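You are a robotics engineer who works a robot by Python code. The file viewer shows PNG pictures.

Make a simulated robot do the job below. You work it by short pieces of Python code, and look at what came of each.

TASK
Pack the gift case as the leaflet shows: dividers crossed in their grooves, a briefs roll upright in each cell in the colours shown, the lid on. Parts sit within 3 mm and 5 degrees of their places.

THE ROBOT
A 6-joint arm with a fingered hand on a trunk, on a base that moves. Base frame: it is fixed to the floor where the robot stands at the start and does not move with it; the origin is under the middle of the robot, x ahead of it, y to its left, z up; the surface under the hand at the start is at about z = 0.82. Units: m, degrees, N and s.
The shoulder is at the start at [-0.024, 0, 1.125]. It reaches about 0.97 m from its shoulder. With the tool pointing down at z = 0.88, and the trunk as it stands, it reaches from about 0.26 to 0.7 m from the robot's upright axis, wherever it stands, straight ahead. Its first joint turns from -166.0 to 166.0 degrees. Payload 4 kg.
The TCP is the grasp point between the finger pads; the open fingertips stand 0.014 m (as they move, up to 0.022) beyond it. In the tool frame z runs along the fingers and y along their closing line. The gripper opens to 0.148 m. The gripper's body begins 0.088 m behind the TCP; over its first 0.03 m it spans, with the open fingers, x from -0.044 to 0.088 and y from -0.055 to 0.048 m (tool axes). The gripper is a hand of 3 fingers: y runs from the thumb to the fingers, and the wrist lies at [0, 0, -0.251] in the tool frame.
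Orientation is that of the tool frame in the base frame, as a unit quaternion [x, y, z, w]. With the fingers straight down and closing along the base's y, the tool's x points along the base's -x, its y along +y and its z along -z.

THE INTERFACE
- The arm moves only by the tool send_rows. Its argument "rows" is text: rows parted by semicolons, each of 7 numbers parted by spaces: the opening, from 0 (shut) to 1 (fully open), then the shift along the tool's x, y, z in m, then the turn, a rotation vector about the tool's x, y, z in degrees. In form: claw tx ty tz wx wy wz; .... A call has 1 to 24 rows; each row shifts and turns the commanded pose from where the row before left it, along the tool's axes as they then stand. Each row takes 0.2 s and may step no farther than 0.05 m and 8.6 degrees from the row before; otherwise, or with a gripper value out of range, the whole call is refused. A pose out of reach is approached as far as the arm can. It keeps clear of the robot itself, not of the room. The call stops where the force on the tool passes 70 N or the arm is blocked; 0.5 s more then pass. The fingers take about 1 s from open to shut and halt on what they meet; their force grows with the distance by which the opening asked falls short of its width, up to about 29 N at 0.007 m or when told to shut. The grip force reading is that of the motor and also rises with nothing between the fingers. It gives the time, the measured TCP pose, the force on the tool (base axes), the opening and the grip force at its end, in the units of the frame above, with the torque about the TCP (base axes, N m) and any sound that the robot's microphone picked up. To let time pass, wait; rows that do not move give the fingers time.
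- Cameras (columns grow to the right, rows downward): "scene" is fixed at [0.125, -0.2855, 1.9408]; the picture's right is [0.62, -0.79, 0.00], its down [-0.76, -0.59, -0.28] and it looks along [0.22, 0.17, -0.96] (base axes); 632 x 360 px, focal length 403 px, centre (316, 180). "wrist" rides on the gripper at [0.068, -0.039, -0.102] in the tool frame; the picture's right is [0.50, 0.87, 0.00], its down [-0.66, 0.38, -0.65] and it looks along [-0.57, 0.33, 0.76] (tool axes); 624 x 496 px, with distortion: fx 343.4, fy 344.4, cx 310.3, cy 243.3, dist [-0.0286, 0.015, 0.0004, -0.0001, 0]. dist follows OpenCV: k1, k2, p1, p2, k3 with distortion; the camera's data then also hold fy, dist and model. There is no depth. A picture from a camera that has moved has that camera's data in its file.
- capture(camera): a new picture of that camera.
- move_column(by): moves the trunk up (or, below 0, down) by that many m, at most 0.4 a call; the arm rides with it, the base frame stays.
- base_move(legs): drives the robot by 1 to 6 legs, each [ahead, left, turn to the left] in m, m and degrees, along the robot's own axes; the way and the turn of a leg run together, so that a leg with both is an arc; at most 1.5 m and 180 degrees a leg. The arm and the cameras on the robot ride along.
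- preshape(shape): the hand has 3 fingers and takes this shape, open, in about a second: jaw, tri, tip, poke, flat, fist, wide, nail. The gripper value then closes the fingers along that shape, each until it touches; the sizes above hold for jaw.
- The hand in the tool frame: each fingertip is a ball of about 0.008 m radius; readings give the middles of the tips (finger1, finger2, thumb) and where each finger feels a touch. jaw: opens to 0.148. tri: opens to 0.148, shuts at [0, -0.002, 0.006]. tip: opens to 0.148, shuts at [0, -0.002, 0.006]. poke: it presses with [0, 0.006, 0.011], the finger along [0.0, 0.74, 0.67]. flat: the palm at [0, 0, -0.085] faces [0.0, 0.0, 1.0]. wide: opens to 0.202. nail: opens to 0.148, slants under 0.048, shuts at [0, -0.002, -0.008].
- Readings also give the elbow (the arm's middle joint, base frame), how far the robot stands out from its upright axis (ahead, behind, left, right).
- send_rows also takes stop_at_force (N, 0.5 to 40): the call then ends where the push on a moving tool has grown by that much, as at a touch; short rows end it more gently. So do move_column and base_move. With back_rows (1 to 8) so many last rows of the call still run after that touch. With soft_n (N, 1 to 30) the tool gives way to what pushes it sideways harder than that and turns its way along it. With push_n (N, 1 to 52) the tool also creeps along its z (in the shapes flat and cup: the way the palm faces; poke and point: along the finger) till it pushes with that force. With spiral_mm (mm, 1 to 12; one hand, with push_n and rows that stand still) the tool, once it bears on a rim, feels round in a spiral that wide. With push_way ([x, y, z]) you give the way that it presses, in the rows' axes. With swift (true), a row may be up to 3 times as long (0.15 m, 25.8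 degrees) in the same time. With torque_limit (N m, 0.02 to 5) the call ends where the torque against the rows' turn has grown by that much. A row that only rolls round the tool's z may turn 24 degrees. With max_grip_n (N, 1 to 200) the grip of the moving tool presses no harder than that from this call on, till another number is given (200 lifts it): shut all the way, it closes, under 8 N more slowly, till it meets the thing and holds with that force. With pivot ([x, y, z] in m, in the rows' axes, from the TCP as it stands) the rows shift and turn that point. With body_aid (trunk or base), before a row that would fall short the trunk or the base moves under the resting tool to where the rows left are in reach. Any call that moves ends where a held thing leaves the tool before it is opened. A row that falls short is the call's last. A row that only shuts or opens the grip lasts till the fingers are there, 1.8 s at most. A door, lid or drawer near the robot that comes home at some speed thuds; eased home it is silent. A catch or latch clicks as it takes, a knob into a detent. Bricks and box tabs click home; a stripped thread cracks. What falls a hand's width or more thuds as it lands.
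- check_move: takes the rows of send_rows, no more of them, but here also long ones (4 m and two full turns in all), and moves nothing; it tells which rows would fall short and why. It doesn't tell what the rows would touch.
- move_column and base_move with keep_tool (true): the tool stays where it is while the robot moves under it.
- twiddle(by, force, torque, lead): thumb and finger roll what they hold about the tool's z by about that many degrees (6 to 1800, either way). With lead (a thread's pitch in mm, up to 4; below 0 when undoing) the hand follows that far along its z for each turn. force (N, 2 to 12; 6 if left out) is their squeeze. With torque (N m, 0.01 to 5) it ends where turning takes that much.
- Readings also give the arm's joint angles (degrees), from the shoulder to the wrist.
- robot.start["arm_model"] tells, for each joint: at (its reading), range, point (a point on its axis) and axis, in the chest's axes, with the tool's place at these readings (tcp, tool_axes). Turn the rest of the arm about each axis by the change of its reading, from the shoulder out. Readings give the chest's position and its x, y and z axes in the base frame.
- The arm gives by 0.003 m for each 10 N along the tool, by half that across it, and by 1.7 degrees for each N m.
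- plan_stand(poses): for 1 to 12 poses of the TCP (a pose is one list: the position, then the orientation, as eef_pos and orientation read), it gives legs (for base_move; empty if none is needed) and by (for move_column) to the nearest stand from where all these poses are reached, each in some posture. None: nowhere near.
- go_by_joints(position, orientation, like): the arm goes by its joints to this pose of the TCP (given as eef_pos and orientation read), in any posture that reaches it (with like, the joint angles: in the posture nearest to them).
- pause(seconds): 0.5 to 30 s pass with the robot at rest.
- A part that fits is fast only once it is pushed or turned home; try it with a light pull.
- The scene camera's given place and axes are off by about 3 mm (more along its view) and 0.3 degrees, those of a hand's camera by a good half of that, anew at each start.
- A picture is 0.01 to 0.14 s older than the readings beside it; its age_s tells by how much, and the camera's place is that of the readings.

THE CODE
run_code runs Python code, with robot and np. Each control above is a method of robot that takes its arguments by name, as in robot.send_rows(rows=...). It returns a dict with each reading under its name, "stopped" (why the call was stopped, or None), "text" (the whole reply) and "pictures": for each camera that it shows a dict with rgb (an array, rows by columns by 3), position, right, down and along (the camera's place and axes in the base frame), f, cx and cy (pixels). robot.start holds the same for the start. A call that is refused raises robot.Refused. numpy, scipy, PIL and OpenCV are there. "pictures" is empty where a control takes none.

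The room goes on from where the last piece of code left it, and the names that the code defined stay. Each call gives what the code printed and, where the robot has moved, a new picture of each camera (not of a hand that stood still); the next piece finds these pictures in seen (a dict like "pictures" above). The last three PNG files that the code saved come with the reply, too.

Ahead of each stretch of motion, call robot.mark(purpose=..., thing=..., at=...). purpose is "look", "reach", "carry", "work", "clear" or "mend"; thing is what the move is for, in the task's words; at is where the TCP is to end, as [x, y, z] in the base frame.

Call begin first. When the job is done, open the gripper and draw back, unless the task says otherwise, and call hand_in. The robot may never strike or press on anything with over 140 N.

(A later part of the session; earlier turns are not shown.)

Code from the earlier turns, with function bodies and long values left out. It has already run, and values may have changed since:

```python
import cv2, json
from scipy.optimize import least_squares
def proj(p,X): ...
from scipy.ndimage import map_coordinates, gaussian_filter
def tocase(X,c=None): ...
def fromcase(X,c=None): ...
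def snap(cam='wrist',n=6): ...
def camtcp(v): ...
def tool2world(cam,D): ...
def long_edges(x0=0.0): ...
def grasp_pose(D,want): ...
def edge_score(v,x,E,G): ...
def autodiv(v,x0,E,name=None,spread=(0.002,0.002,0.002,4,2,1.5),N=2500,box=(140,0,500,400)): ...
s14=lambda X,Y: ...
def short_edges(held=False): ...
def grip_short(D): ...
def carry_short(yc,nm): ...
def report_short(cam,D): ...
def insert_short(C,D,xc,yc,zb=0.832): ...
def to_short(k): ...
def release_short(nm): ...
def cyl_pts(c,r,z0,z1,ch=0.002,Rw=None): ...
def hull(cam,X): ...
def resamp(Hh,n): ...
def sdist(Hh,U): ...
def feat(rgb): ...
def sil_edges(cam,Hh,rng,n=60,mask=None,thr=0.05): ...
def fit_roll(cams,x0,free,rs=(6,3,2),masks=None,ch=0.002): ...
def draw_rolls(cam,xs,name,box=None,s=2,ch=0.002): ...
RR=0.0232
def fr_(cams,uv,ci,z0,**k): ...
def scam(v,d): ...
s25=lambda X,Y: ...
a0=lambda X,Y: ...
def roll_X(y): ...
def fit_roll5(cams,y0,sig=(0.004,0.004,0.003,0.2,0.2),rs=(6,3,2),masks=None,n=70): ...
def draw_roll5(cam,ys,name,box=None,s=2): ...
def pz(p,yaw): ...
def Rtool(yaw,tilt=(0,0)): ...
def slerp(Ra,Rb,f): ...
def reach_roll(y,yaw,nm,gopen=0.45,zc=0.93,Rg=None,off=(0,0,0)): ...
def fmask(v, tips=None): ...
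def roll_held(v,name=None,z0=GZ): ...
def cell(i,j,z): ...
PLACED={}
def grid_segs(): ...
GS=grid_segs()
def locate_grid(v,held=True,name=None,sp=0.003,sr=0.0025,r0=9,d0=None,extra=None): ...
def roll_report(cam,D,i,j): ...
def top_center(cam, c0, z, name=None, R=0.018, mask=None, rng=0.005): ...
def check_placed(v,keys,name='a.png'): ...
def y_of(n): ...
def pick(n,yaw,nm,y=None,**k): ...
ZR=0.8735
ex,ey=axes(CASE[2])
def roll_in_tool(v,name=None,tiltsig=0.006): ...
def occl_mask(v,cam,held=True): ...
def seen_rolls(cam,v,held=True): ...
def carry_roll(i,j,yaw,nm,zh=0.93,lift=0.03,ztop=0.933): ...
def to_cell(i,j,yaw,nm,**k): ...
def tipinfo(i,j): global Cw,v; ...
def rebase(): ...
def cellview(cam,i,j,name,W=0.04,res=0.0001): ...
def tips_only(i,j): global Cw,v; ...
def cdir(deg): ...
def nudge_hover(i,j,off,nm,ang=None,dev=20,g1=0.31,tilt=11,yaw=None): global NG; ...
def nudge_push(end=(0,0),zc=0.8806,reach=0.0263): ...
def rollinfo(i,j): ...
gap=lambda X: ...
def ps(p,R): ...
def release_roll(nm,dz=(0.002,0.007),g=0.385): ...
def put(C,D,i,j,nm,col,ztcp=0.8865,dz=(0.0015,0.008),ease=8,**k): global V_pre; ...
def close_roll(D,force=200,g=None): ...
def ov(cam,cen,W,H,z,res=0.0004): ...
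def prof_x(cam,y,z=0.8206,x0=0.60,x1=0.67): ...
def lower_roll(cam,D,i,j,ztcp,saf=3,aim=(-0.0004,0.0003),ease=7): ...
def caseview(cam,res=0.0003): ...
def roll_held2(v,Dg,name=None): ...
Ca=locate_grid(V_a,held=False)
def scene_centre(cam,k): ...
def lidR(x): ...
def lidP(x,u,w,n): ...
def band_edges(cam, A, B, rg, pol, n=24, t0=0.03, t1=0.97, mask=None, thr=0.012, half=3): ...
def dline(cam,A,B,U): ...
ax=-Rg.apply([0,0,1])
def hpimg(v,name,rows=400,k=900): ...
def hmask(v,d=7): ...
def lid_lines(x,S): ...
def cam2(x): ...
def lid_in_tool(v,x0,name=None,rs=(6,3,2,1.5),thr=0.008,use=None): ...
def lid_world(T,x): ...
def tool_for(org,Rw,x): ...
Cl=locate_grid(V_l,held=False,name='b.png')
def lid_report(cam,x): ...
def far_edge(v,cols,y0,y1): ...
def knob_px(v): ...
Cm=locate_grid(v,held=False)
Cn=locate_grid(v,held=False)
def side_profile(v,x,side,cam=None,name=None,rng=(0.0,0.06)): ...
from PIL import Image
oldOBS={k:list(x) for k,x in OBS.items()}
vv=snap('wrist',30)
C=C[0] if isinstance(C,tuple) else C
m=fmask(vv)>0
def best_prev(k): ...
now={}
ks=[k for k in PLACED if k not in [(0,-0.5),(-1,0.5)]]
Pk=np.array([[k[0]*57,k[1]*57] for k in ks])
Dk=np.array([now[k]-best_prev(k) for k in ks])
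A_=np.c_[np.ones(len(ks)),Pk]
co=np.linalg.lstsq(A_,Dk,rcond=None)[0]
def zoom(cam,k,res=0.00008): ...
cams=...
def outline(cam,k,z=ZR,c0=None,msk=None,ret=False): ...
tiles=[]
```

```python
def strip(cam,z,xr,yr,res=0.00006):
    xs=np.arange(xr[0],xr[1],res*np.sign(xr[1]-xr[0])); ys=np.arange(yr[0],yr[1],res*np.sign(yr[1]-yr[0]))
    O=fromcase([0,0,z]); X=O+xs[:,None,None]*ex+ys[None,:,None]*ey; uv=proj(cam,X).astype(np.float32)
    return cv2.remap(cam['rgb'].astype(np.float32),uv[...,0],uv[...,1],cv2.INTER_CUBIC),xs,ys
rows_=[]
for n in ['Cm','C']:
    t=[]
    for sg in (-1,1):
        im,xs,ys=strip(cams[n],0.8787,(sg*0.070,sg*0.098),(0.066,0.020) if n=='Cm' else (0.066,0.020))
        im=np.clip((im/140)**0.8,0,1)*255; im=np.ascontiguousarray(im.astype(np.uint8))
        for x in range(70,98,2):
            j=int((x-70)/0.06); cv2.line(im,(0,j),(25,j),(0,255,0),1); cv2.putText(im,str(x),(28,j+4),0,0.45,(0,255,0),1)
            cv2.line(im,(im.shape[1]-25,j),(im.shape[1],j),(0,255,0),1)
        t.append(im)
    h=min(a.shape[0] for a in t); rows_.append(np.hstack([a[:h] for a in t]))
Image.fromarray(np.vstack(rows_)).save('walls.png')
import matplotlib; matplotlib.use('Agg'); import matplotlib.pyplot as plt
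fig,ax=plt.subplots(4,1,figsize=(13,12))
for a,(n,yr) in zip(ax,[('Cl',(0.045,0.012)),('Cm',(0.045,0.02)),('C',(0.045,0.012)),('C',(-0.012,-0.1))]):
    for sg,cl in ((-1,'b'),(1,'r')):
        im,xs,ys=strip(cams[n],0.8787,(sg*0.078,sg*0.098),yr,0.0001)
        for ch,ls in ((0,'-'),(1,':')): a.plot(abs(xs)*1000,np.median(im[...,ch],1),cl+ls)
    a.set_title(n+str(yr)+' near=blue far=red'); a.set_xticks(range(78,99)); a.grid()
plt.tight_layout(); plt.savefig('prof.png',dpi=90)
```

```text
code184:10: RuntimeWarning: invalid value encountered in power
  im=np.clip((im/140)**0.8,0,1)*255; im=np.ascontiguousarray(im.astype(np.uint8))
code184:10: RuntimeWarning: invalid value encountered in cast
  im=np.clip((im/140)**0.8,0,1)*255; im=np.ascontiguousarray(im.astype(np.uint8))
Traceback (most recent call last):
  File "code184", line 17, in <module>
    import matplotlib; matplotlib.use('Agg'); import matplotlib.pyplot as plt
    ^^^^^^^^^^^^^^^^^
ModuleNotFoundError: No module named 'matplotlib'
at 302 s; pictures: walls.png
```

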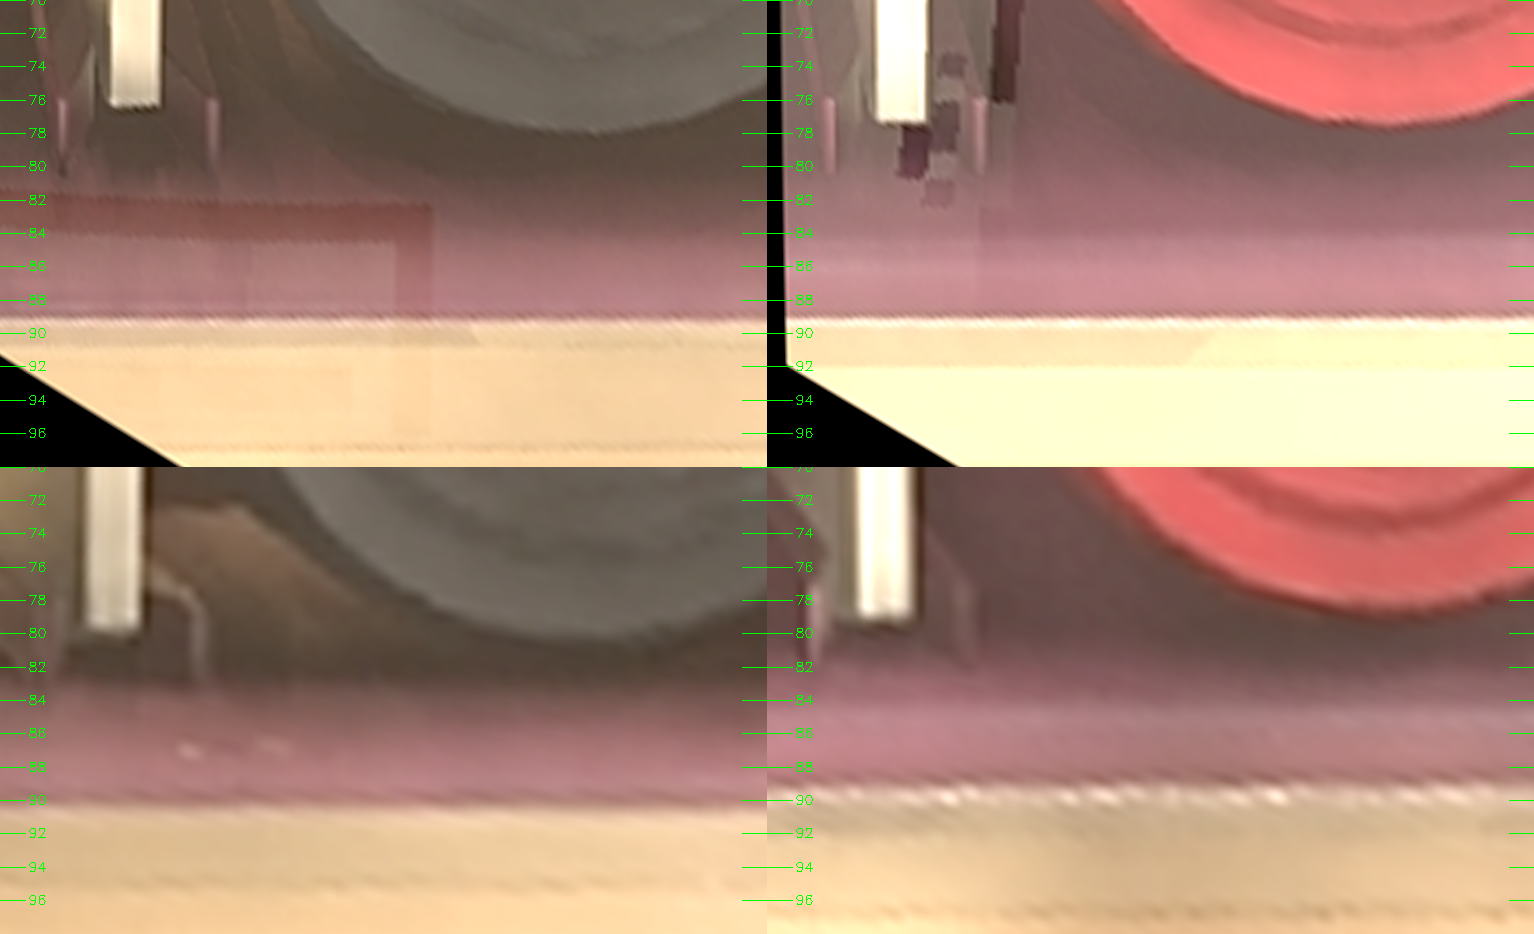

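Request:
hand_in()

```text
Handed in.
```

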